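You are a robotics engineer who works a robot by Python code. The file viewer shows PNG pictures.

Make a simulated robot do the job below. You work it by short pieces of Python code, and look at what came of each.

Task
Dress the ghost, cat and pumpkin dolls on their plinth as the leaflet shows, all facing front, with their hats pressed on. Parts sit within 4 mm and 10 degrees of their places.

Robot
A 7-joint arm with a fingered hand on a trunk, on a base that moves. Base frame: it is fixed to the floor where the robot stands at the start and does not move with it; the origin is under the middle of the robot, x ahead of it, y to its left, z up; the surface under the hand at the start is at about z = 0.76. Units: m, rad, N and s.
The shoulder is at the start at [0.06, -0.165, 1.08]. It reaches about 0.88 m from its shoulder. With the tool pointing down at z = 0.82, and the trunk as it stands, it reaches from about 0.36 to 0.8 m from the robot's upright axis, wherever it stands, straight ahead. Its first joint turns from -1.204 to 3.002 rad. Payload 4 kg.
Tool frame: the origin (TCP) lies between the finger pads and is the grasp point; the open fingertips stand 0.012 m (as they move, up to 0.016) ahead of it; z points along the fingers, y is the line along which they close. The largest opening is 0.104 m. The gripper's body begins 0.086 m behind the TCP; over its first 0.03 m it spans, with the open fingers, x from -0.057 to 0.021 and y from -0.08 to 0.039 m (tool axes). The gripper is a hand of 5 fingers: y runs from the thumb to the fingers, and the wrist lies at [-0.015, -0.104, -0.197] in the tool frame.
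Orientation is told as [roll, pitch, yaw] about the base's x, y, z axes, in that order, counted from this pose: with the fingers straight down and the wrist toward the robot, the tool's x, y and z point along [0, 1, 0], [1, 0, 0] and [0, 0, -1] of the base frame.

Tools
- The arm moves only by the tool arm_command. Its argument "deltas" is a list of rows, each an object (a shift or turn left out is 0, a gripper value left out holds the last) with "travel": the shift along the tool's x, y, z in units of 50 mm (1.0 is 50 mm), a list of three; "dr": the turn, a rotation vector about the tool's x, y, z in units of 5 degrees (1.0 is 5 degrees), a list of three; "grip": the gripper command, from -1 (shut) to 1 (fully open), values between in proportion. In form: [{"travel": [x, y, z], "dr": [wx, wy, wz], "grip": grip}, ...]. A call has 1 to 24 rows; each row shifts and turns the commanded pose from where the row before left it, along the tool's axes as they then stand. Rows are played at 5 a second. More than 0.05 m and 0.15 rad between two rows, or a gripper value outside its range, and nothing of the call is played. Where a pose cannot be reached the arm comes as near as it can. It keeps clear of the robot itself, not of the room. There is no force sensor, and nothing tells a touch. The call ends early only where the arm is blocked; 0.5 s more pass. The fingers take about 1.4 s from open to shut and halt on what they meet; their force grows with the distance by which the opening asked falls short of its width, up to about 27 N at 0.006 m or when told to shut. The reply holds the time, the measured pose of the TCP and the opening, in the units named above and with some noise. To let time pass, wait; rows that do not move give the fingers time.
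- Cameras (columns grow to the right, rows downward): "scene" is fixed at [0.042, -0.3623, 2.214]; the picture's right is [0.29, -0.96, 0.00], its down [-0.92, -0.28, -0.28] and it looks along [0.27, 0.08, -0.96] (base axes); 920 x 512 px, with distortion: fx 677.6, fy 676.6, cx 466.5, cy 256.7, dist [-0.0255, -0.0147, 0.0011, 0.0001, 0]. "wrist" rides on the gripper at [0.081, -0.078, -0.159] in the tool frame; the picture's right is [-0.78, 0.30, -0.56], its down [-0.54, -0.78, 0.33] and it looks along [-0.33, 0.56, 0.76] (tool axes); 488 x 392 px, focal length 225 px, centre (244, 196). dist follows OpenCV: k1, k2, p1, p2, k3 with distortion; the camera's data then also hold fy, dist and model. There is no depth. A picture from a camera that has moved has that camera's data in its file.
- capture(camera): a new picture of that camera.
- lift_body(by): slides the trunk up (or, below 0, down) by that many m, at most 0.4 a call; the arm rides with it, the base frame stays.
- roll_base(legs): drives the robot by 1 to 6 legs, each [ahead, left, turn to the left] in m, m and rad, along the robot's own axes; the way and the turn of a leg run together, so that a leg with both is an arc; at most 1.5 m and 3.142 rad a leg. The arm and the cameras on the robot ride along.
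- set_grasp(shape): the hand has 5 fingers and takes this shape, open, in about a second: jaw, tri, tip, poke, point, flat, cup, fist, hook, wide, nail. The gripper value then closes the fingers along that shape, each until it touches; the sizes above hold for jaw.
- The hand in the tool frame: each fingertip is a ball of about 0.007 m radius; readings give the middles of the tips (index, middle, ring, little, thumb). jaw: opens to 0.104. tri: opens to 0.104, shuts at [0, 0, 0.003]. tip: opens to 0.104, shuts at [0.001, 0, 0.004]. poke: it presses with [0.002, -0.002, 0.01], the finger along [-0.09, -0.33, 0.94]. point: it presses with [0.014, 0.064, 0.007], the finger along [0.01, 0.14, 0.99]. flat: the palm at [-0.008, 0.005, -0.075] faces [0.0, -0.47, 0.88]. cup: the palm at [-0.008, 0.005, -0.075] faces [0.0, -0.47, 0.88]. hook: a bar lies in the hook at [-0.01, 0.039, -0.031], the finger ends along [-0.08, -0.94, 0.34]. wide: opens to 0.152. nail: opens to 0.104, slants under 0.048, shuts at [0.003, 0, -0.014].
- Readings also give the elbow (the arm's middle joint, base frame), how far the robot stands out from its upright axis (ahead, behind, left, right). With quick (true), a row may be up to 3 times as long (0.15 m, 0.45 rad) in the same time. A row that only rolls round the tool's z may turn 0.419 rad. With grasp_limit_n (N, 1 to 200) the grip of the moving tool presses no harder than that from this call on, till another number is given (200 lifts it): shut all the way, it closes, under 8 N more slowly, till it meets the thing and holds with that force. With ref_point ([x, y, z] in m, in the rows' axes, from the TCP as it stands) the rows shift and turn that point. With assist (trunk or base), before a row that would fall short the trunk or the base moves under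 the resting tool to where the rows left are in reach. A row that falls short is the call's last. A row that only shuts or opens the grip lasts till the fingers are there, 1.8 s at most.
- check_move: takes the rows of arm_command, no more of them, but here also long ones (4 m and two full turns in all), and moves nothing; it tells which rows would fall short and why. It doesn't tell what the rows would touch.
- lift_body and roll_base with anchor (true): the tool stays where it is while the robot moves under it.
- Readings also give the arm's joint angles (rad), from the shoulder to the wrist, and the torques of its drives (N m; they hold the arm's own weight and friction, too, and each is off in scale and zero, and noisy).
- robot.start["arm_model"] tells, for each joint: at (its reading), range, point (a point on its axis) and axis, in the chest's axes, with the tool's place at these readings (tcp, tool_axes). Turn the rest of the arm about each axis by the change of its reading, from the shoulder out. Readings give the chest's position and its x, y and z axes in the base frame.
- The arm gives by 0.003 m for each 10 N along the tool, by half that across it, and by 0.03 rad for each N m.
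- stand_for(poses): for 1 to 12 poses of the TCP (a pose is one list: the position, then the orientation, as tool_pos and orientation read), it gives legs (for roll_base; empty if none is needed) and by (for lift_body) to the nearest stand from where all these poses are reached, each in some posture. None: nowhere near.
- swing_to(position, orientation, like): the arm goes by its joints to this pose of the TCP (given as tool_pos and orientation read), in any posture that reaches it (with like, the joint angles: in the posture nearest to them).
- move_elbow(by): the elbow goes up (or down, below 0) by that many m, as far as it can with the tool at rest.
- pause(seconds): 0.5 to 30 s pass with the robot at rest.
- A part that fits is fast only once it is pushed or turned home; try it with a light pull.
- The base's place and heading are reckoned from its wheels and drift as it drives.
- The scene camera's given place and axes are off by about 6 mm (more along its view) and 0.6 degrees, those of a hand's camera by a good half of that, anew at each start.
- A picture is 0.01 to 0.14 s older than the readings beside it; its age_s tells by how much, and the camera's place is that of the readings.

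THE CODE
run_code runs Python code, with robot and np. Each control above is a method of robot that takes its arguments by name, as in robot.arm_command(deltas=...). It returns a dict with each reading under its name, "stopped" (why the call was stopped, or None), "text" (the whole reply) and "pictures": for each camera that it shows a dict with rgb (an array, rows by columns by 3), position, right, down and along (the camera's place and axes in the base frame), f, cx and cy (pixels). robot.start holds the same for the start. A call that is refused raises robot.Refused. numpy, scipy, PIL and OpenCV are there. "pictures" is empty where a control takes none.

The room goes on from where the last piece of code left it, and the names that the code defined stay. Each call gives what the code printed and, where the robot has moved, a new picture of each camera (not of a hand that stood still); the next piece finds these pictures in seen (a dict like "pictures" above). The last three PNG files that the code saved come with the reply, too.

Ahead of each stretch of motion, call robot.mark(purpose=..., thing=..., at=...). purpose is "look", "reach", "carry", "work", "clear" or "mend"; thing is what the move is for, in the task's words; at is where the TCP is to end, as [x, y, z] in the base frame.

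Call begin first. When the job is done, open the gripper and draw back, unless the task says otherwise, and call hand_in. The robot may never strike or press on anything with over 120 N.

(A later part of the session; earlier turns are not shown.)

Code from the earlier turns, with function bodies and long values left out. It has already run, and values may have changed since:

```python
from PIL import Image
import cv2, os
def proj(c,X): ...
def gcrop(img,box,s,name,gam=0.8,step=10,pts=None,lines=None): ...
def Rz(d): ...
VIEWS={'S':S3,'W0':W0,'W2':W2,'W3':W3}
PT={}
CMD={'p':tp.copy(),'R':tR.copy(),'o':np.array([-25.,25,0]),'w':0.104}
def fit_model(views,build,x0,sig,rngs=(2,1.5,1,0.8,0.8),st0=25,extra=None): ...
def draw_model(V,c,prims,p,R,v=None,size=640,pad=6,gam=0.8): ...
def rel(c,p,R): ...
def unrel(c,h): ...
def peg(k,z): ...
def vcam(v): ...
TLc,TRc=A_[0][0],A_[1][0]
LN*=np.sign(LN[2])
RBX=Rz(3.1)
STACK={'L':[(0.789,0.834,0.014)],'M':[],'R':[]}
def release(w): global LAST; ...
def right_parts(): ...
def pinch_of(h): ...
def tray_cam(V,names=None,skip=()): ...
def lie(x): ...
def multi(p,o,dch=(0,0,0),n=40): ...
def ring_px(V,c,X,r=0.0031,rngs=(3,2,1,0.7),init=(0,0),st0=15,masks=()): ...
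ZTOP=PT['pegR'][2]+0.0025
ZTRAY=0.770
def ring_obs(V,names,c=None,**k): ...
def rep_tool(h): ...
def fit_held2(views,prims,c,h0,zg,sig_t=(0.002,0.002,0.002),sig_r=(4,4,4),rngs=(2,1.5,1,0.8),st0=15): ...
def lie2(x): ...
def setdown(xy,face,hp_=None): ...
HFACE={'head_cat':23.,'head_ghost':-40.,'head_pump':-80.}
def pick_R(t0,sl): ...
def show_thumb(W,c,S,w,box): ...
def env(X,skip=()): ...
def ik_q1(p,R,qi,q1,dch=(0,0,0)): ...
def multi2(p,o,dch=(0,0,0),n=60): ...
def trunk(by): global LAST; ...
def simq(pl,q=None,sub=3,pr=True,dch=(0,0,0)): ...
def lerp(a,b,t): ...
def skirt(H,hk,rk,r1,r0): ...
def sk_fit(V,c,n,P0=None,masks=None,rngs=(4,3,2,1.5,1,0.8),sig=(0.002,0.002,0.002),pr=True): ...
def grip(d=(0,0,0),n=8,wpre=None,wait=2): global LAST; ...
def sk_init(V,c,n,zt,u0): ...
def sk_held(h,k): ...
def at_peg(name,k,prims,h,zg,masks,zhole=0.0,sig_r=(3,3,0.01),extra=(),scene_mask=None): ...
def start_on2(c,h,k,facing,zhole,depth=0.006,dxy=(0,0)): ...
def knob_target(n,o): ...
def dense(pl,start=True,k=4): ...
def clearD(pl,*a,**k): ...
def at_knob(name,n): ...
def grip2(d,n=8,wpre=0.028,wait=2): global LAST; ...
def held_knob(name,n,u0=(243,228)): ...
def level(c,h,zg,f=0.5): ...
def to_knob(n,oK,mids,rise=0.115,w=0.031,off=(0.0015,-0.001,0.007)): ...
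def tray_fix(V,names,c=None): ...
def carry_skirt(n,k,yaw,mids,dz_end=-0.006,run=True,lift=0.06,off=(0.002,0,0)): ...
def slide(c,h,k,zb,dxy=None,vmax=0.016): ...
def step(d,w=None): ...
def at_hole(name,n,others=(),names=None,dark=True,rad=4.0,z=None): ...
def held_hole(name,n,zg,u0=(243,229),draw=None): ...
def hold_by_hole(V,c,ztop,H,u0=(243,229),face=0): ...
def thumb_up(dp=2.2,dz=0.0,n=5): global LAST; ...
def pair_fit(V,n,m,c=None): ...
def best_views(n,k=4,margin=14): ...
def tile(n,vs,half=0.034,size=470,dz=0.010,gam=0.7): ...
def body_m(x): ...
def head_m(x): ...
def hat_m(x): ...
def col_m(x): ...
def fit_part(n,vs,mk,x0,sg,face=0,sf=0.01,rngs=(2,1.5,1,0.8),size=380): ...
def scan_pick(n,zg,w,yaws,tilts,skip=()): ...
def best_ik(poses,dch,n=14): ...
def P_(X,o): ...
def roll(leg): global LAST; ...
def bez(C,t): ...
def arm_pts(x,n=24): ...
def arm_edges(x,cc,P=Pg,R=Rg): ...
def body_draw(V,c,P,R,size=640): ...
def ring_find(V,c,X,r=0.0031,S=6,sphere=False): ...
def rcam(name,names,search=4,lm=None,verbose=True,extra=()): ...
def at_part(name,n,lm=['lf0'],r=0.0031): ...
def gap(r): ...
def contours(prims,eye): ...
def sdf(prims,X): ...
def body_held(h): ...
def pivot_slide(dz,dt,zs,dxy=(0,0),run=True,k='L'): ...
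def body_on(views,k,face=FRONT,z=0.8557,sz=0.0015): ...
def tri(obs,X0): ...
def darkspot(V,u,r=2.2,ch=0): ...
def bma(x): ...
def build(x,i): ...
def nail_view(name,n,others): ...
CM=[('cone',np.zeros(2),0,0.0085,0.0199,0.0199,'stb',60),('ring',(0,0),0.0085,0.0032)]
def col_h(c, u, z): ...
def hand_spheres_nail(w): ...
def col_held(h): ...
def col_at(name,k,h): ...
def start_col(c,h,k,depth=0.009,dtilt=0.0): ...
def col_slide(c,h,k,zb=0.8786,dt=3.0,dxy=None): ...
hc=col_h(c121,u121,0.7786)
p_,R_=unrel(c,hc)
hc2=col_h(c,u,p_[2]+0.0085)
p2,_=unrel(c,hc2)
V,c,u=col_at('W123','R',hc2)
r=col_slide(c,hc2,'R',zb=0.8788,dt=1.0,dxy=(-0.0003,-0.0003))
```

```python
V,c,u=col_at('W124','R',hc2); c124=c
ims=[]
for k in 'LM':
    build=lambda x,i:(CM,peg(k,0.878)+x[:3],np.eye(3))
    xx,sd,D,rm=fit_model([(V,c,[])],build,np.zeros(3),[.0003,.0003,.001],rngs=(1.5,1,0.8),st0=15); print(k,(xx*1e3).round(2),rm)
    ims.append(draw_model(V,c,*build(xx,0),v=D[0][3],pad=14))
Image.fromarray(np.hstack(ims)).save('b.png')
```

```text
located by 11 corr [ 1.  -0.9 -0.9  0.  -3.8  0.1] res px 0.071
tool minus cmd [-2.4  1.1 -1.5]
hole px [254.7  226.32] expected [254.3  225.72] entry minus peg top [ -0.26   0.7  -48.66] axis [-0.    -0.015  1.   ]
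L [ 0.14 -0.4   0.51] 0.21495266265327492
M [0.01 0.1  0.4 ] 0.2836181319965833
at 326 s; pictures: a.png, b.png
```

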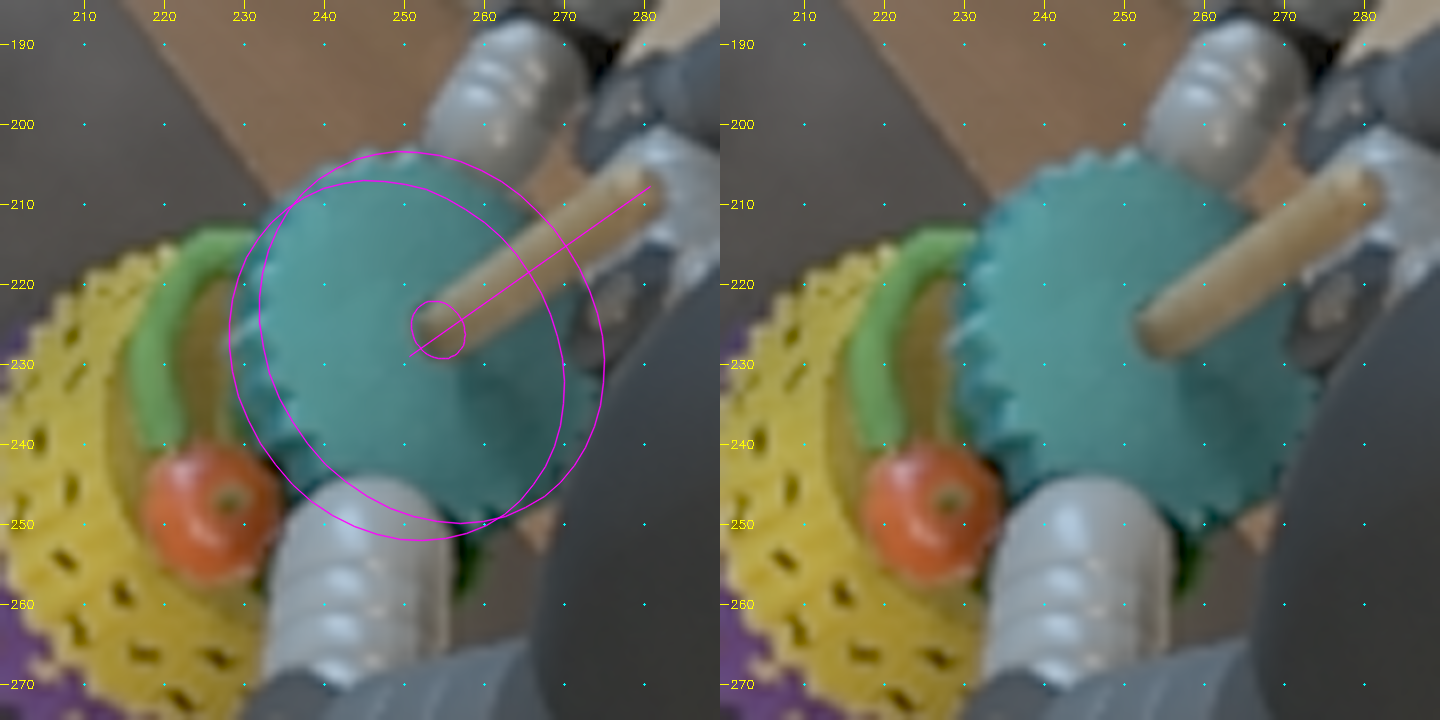

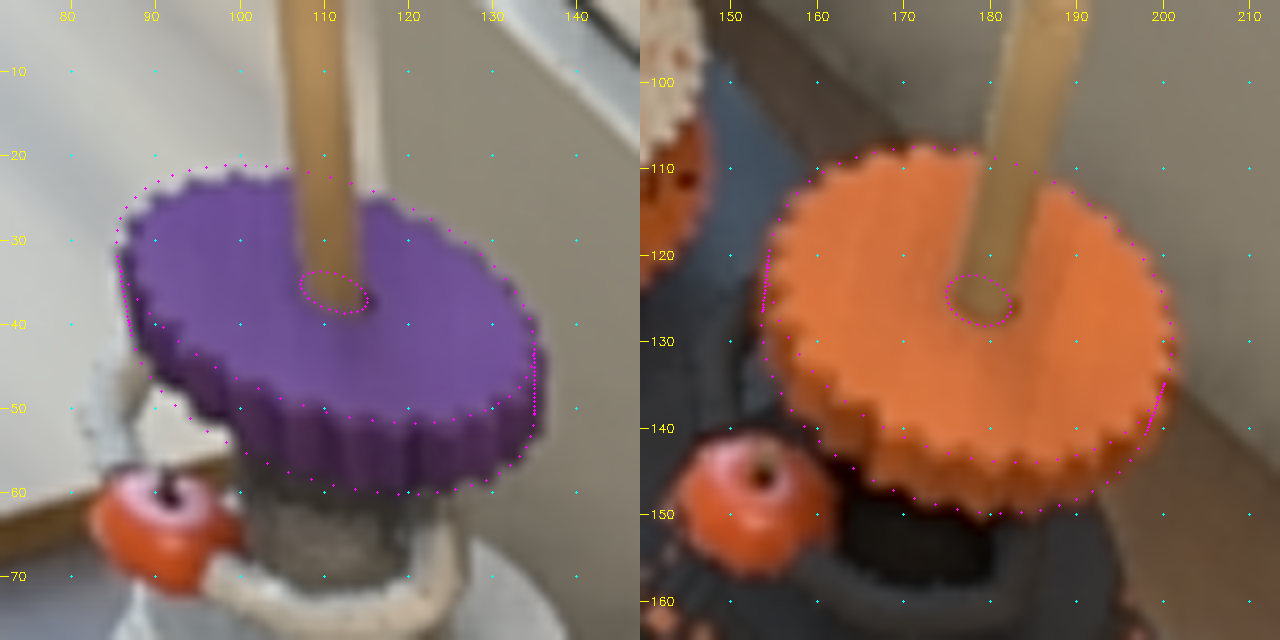

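```python
robot.mark(purpose='clear',thing='teal collar',at=[float(CMD['p'][0]),float(CMD['p'][1]),0.945])
r=release(0.048)
STACK['R']=STACK['R']+[(0.878,0.8867,0.0205)]
CAM={}
def fcam(v):
    if v not in CAM:
        names=['hat_g','hat_k','hat_o','head_cat','head_ghost','head_pump']+(['col_t'] if int(v[1:])<121 else [])+(['col_o'] if int(v[1:])<116 else [])+(['col_p'] if int(v[1:])<110 else [])
        CAM[v]=rcam(v,names,lm=['lf0'],verbose=False)
    return CAM[v]
Image.fromarray(np.vstack([tile('head_ghost',['W92','W95','W120','W121'],half=0.032,size=470,gam=0.6),tile('head_pump',['W93','W121','W116','W101'],half=0.032,size=470,gam=0.6)])).save('a.png')
S=VIEWS['S120']; Image.fromarray(np.vstack([np.hstack([tile(n,['S120'],half=0.04,size=470) for n in ('head_ghost','head_pump','head_cat','hat_k')]),tile('head_cat',['W108','W109','W100','W124'],half=0.032,size=470,gam=0.6)])).save('b.png')
```

```text
t 327.5 stopped None pos [ 0.4343 -0.2996  0.8719] err mm [-2.   3.9 -0.9] rot err mrad [-7.  5. -5.] w 0.0487 
  q [1.393, 1.012, -2.054, 2.283, 0.398, -0.806, 1.485] elbow [0.2848, -0.6607, 1.1973] tq [13.96, 0.89, 5.84, 4.42, -0.54, 0.43, -0.01] tips [0.0013, 0.0304, -0.0132] [0.0013, -0.0314, -0.0141] trunk [-0.738, 0.172]
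at 328 s; pictures: scene, wrist, a.png, b.png
```

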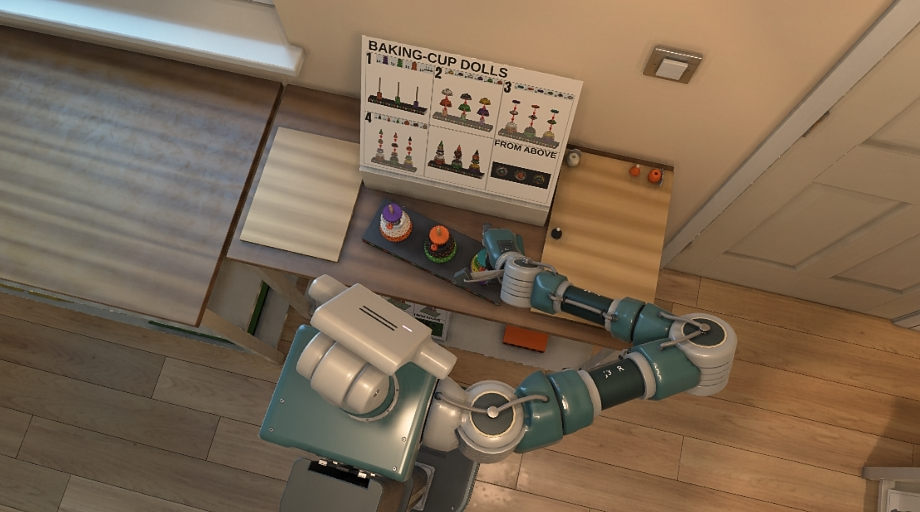

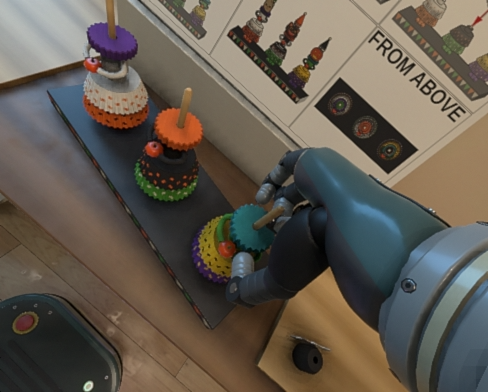

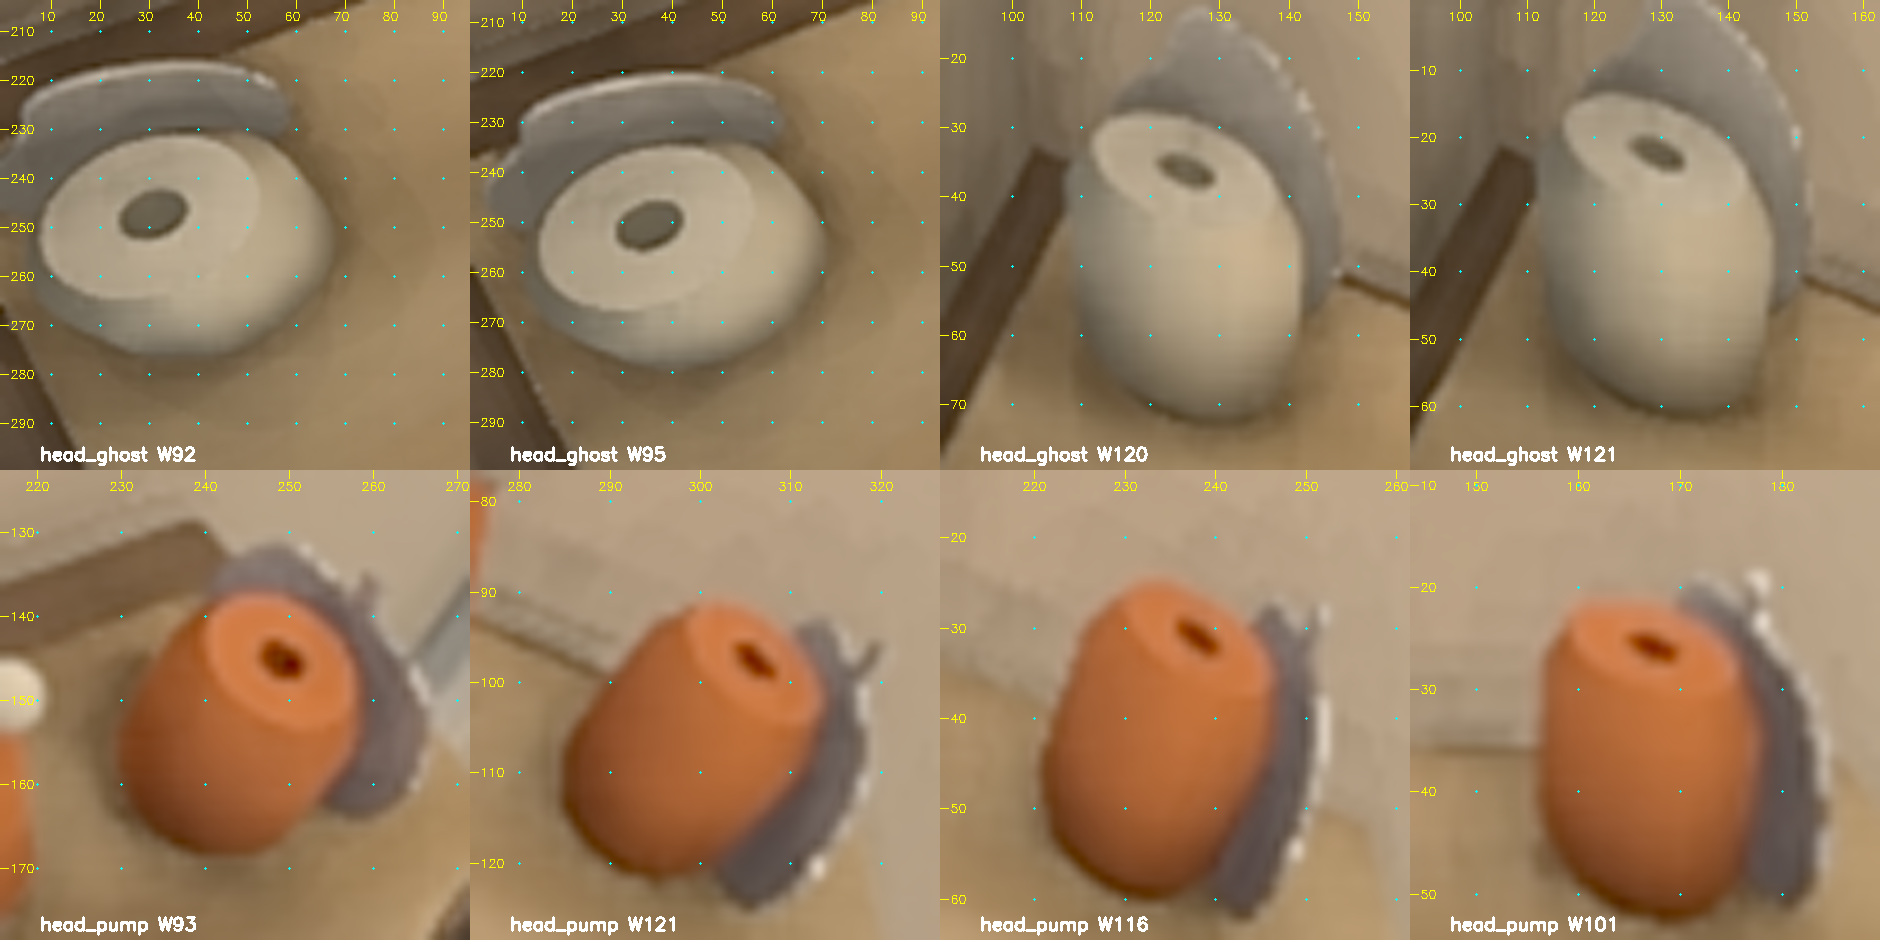

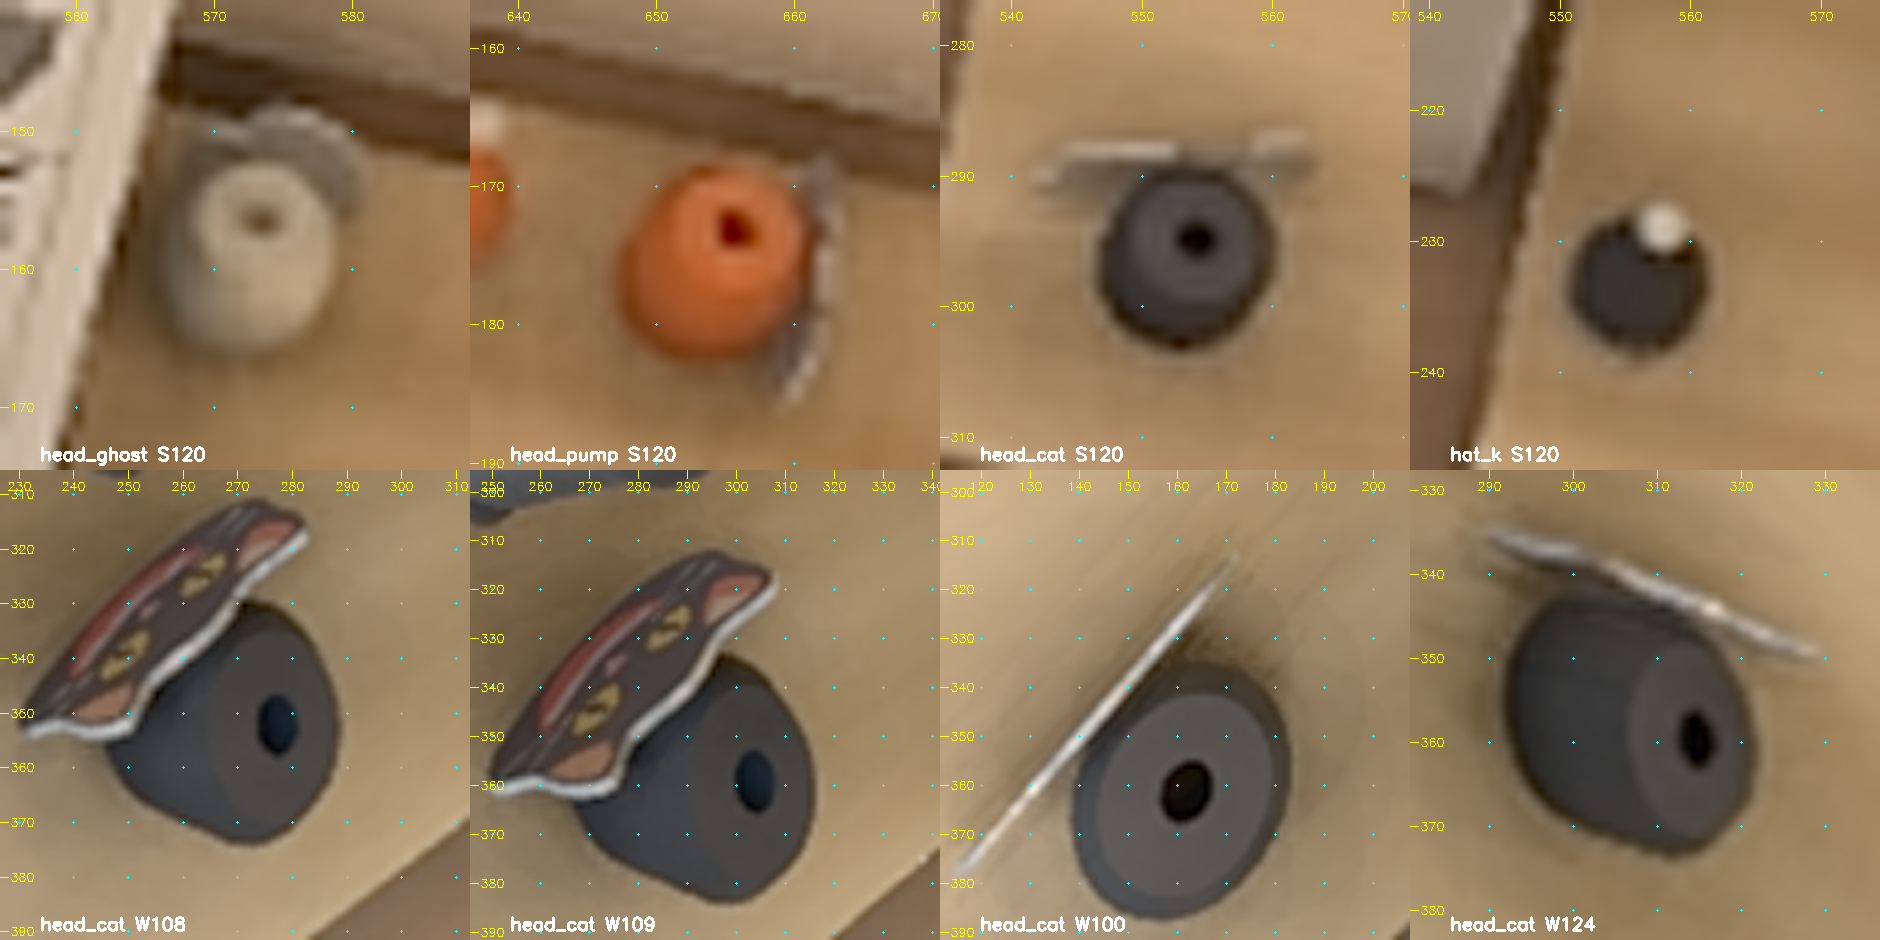

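```python
def rectm(V,c,P,f,d=0.0155,S=9,W=0.028,z0=-0.004,z1=0.046):
    ys=np.arange(-W,W,1e-3/S); zs=np.arange(z1,z0,-1e-3/S); Y,Z=np.meshgrid(ys,zs); R=Rz(f)
    X=P+d*R[:,0]+Y[...,None]*R[:,1]+Z[...,None]*np.array([0,0,1.]); U=proj(c,X.reshape(-1,3)).reshape(*Y.shape,2).astype(np.float32)
    return cv2.remap(V['rgbf'],U[...,0],U[...,1],cv2.INTER_CUBIC)
def shw(im,gam=0.6,S=9):
    im=(255*(np.clip(im,0,255)/255)**gam).astype(np.uint8).copy()
    for y in range(-25,26,5):
        for z in range(0,46,5): cv2.circle(im,(int((y+28)*S),int((46-z)*S)),2 if y==0 else 1,(0,255,255),-1)
    return im
Pg=np.r_[PT['head_ghost'][:2],ZTRAY]
rows=[]
for f in (-15,-27,-40):
    rows.append(np.hstack([shw(rectm(VIEWS[v],fcam(v) if v[0]=='W' else vcam(v),Pg,f,S=8),S=8) for v in ('W92','W95','W120','S120')]))
Image.fromarray(np.vstack(rows)).save('a.png')
for v in ('W92','W95','W120','S120'): cc=fcam(v) if v[0]=='W' else vcam(v); print(v,cc['position']-Pg)
print(best_views('head_ghost',12))
```

```text
W92 [-0.0736 -0.0297  0.2089]
W95 [-0.0727 -0.0291  0.2141]
W120 [-0.2173 -0.0646  0.1787]
S120 [-0.702   0.0578  1.4431]
[(0.193, 'W93', -158, 67), (0.205, 'W92', -158, 67), (0.209, 'W95', -159, 68), (0.27, 'W121', -164, 33), (0.275, 'W120', -163, 35), (0.288, 'W15', 168, 54), (0.32, 'W111', 167, 31), (0.323, 'W108', 167, 32), (0.365, 'W20', -136, 17), (0.407, 'W31', -178, 23), (0.412, 'W30', -178, 22), (0.414, 'W19', -170, 49)]
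at 328 s; pictures: a.png
```

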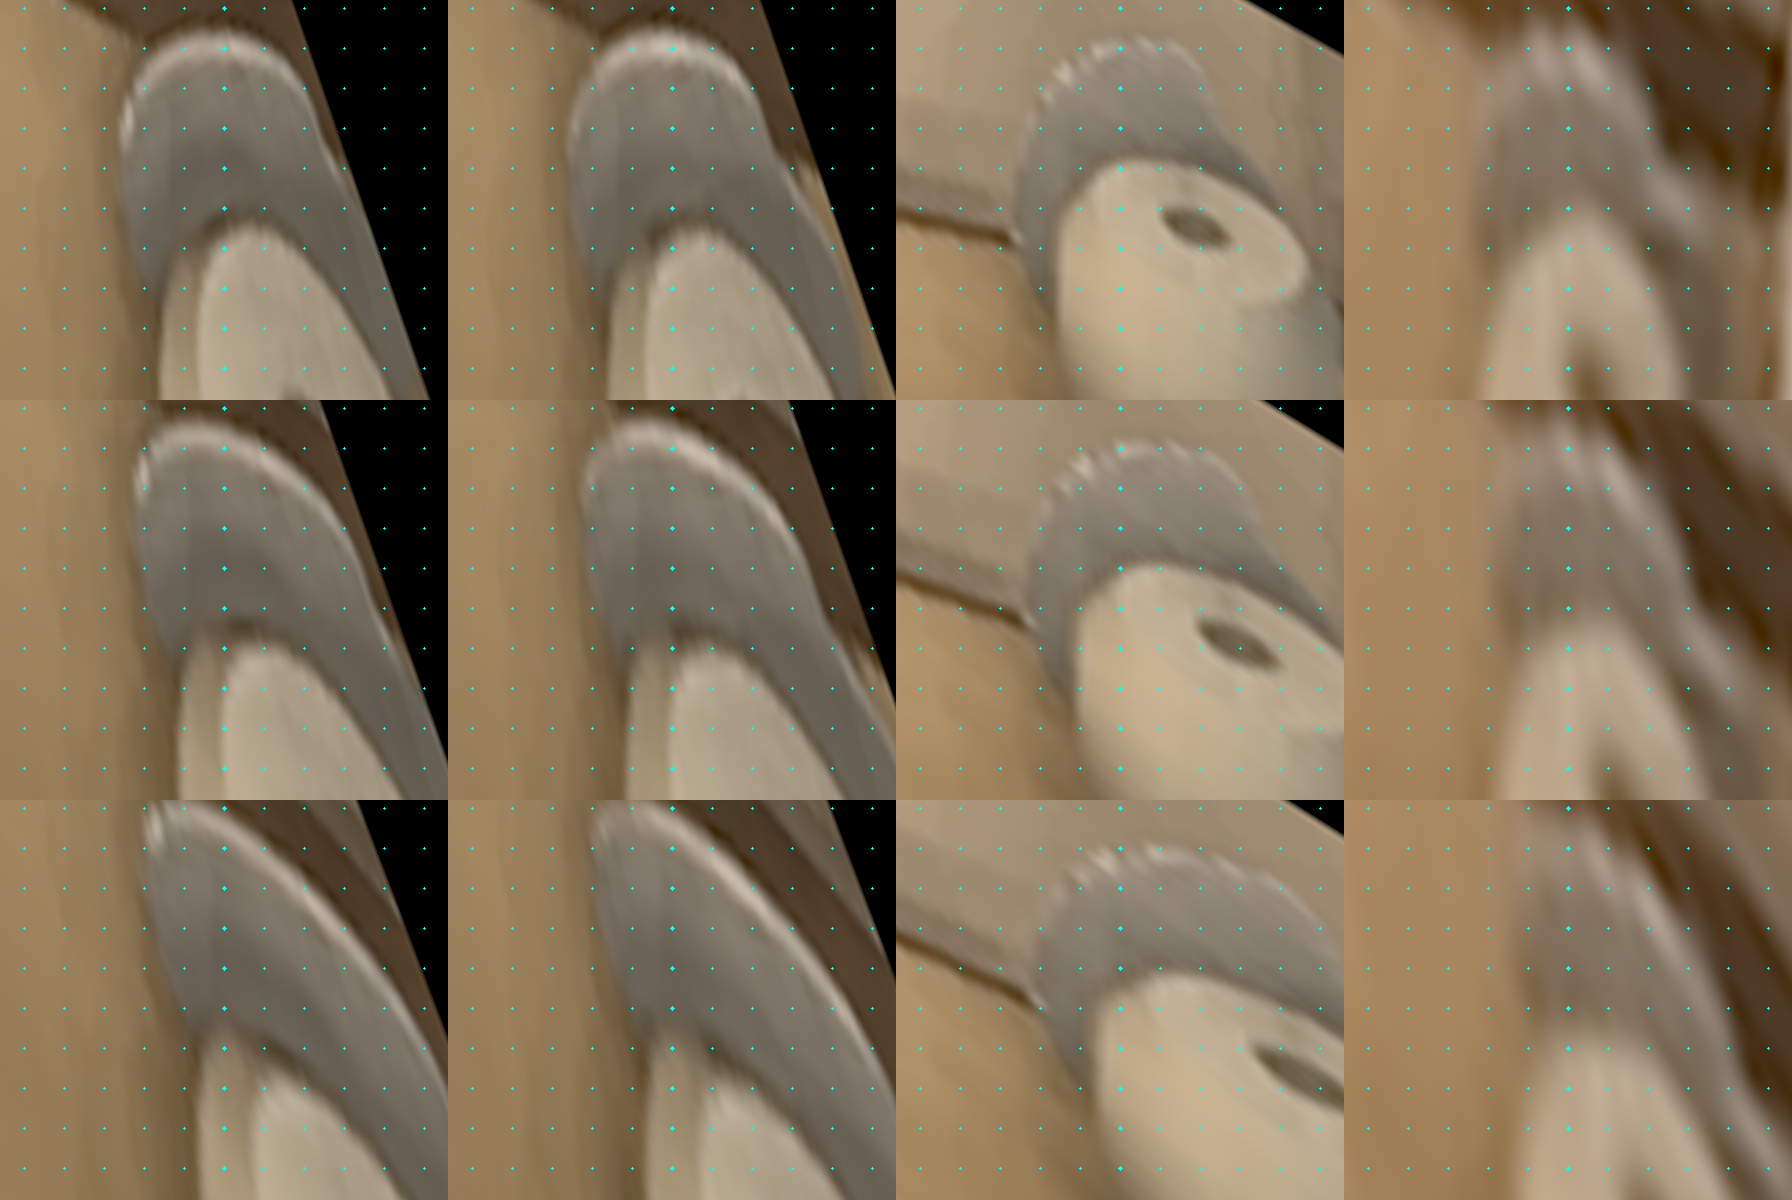

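```python
def camv(v): return vcam(v) if v[0]=='S' or int(v[1:])<92 else fcam(v)
rows=[]
for f in (-5,-11,-17):
    rows.append(np.hstack([shw(rectm(VIEWS[v],camv(v),Pg,f,S=7),S=7) for v in ('W95','W120','W15','W31','S120')]))
Image.fromarray(np.vstack(rows)).save('a.png')
Pp_=np.r_[PT['head_pump'][:2],ZTRAY]
rows=[]
for f in (-68,-76,-84):
    rows.append(np.hstack([shw(rectm(VIEWS[v],camv(v),Pp_,f,S=7),S=7) for v in ('W93','W121','W116','W101','W108')]))
Image.fromarray(np.vstack(rows)).save('b.png')
print(best_views('head_pump',14))
```

```text
[(0.254, 'W93', 118, 44), (0.254, 'W94', 118, 44), (0.263, 'W92', 118, 46), (0.266, 'W95', 118, 47), (0.271, 'W12', 161, 47), (0.272, 'W13', 162, 47), (0.301, 'W11', 161, 51), (0.302, 'W121', 151, 29), (0.306, 'W120', 151, 31), (0.331, 'W116', 163, 26), (0.339, 'W115', 163, 28), (0.37, 'W15', 128, 39), (0.394, 'W102', 155, 27), (0.396, 'W101', 155, 27)]
at 328 s; pictures: a.png, b.png
```

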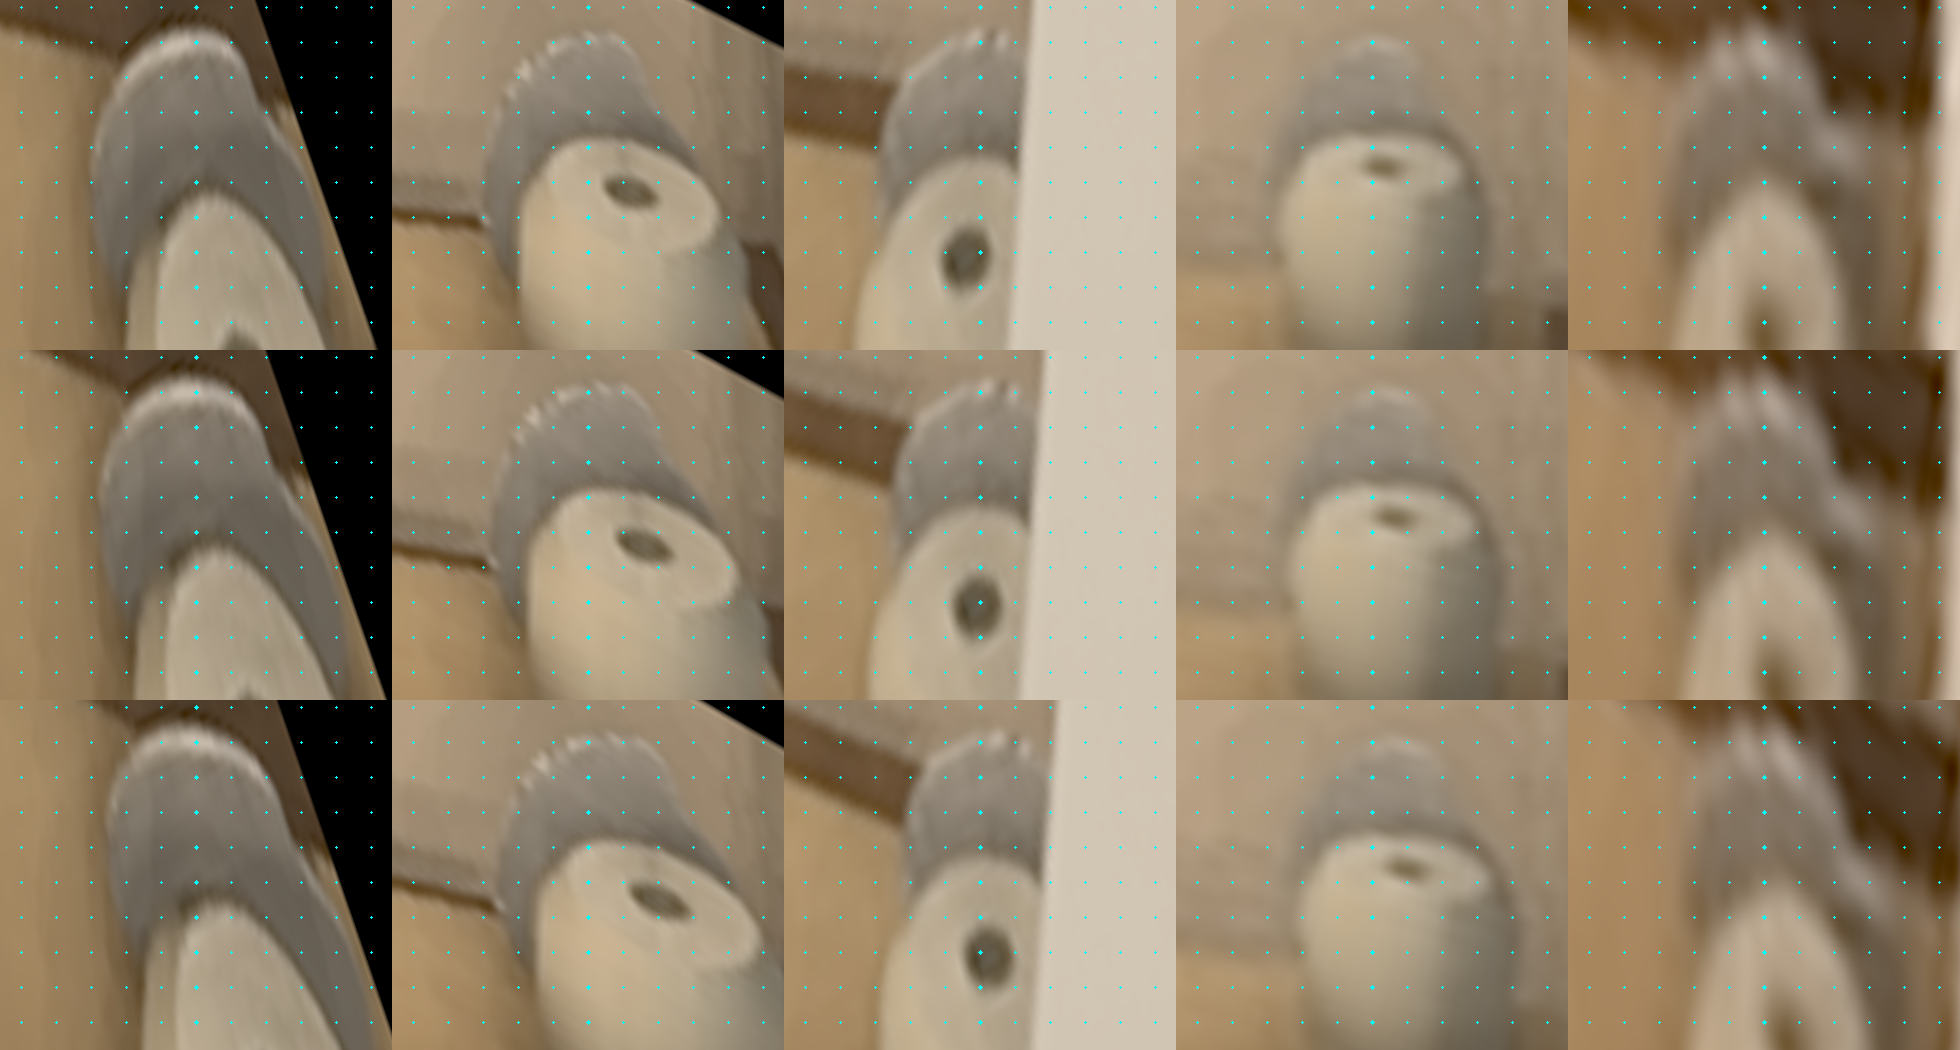

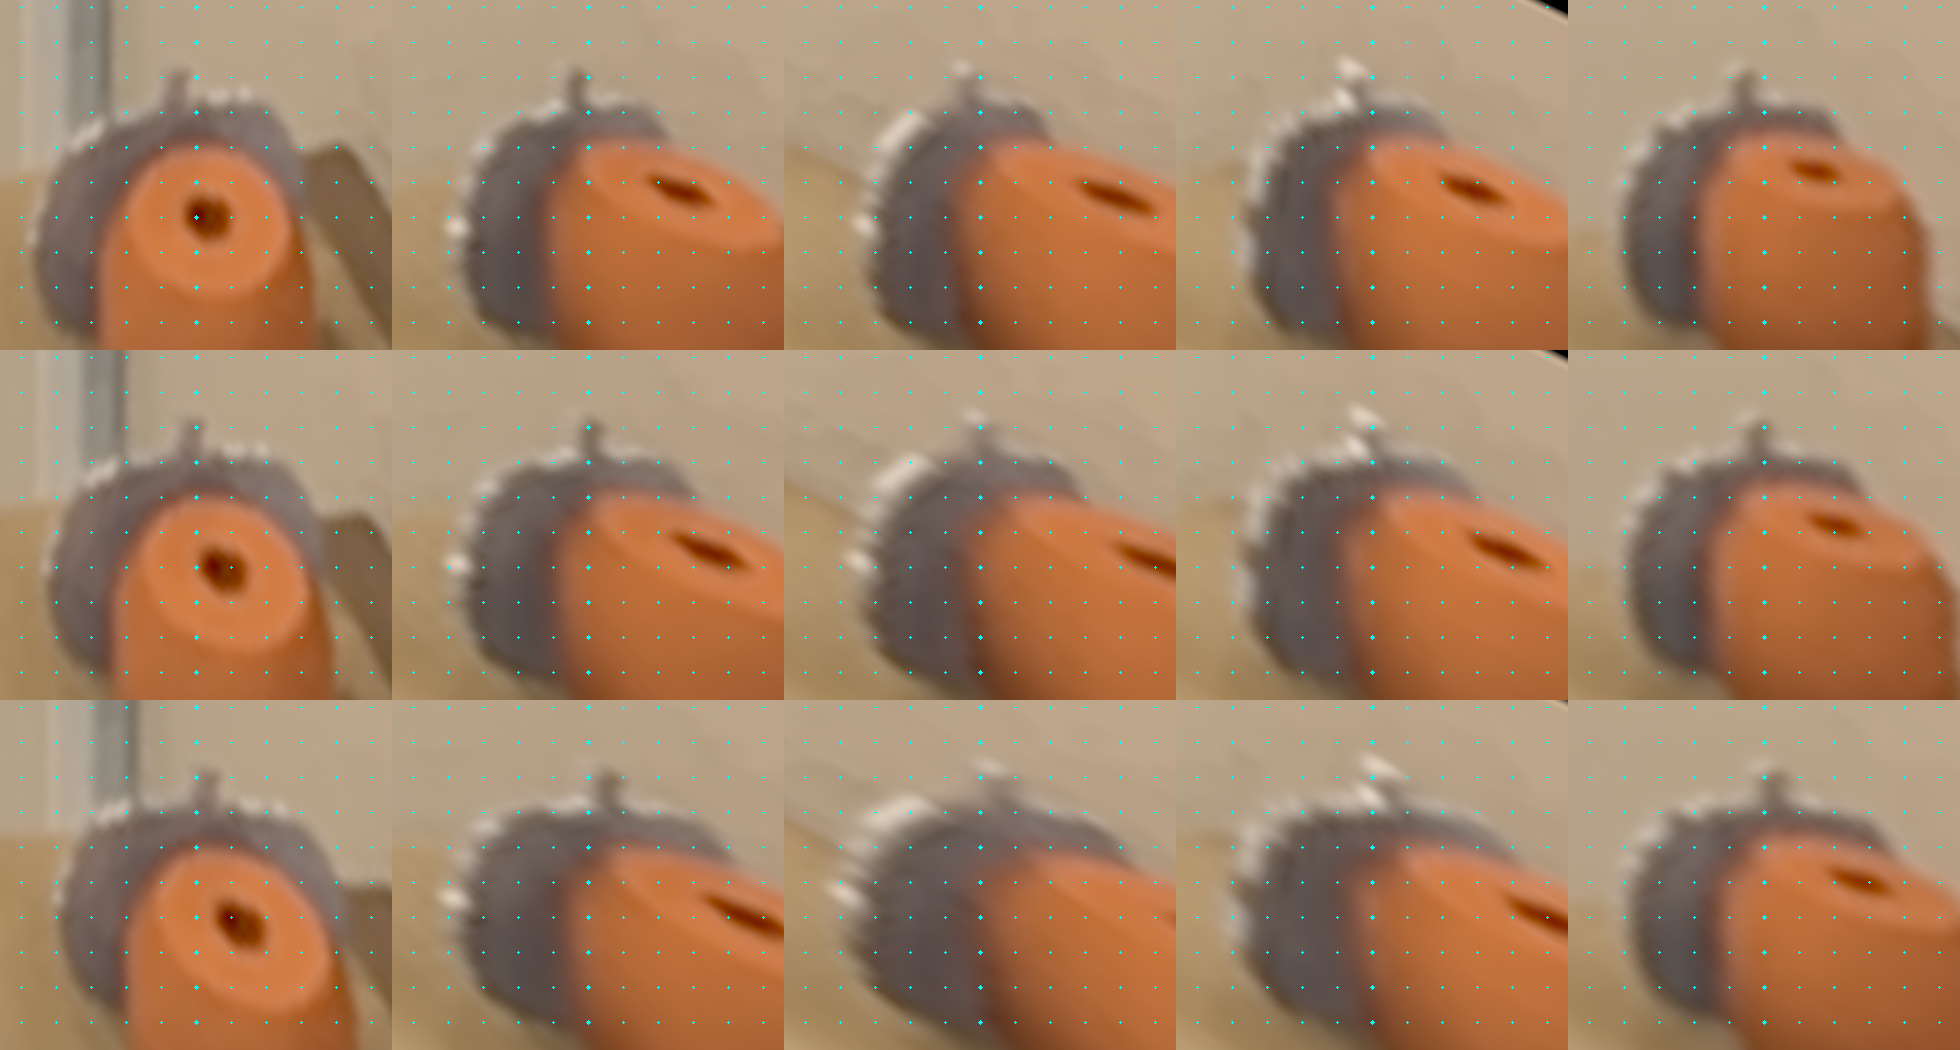

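```python
HFACE['head_ghost']=-9.0; HFACE['head_pump']=-78.0
print(RBX,TLc,TRc,LN)
def box_edges(ce,hs,R):
    L=[]
    for a in range(3):
        b,c_=[i for i in range(3) if i!=a]
        for sb in (-1,1):
            for sc in (-1,1):
                t=np.linspace(-1,1,40)[:,None]; L.append(ce+t*hs[a]*R[:,a]+sb*hs[b]*R[:,b]+sc*hs[c_]*R[:,c_])
    return L
upv=np.cross(RBX[:,1],LN); upv*=np.sign(upv[2])
E=box_edges(np.array([0.5686,-0.191,0.81])+RBX[:,0]*0.1,[0.1,0.21,0.055],RBX)+box_edges((TLc+TRc)/2-upv*0.15-LN*0.002+[0,-0.001,0],[0.003,0.212,0.15],np.c_[LN,RBX[:,1],upv])
E+=[np.array([0.809,-0.657,z])+np.linspace(-0.1,0.3,40)[:,None]*RBX[:,1] for z in (0.76,0.9)]
def ov(v,E,s=1.9):
    cc=camv(v); L=[]
    for e in E:
        e=e[((e-cc['position'])@cc['along'])>0.03]
        if len(e)>1: L.append(np.clip(proj(cc,e),-2000,2000))
    return gcrop(VIEWS[v]['rgbf'],(0,0,488,392),s,None,gam=0.6,step=0,lines=L)
Image.fromarray(np.hstack([ov('W120',E),ov('W108',E)])).save('a.png')
Image.fromarray(np.hstack([ov('W95',E),ov('W31',E)])).save('b.png')
cc=vcam('S120'); Image.fromarray(gcrop(VIEWS['S120']['rgbf'],(500,50,720,260),4.5,None,step=20,lines=[proj(cc,e) for e in E])).save('c.png')
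```

```text
[[ 0.9985 -0.0541  0.    ]
 [ 0.0541  0.9985  0.    ]
 [ 0.      0.      1.    ]] [0.7182 0.0271 1.1239] [ 0.7411 -0.3912  1.1236] [-0.8649 -0.0453  0.4999]
at 328 s; pictures: a.png, b.png, c.png
```

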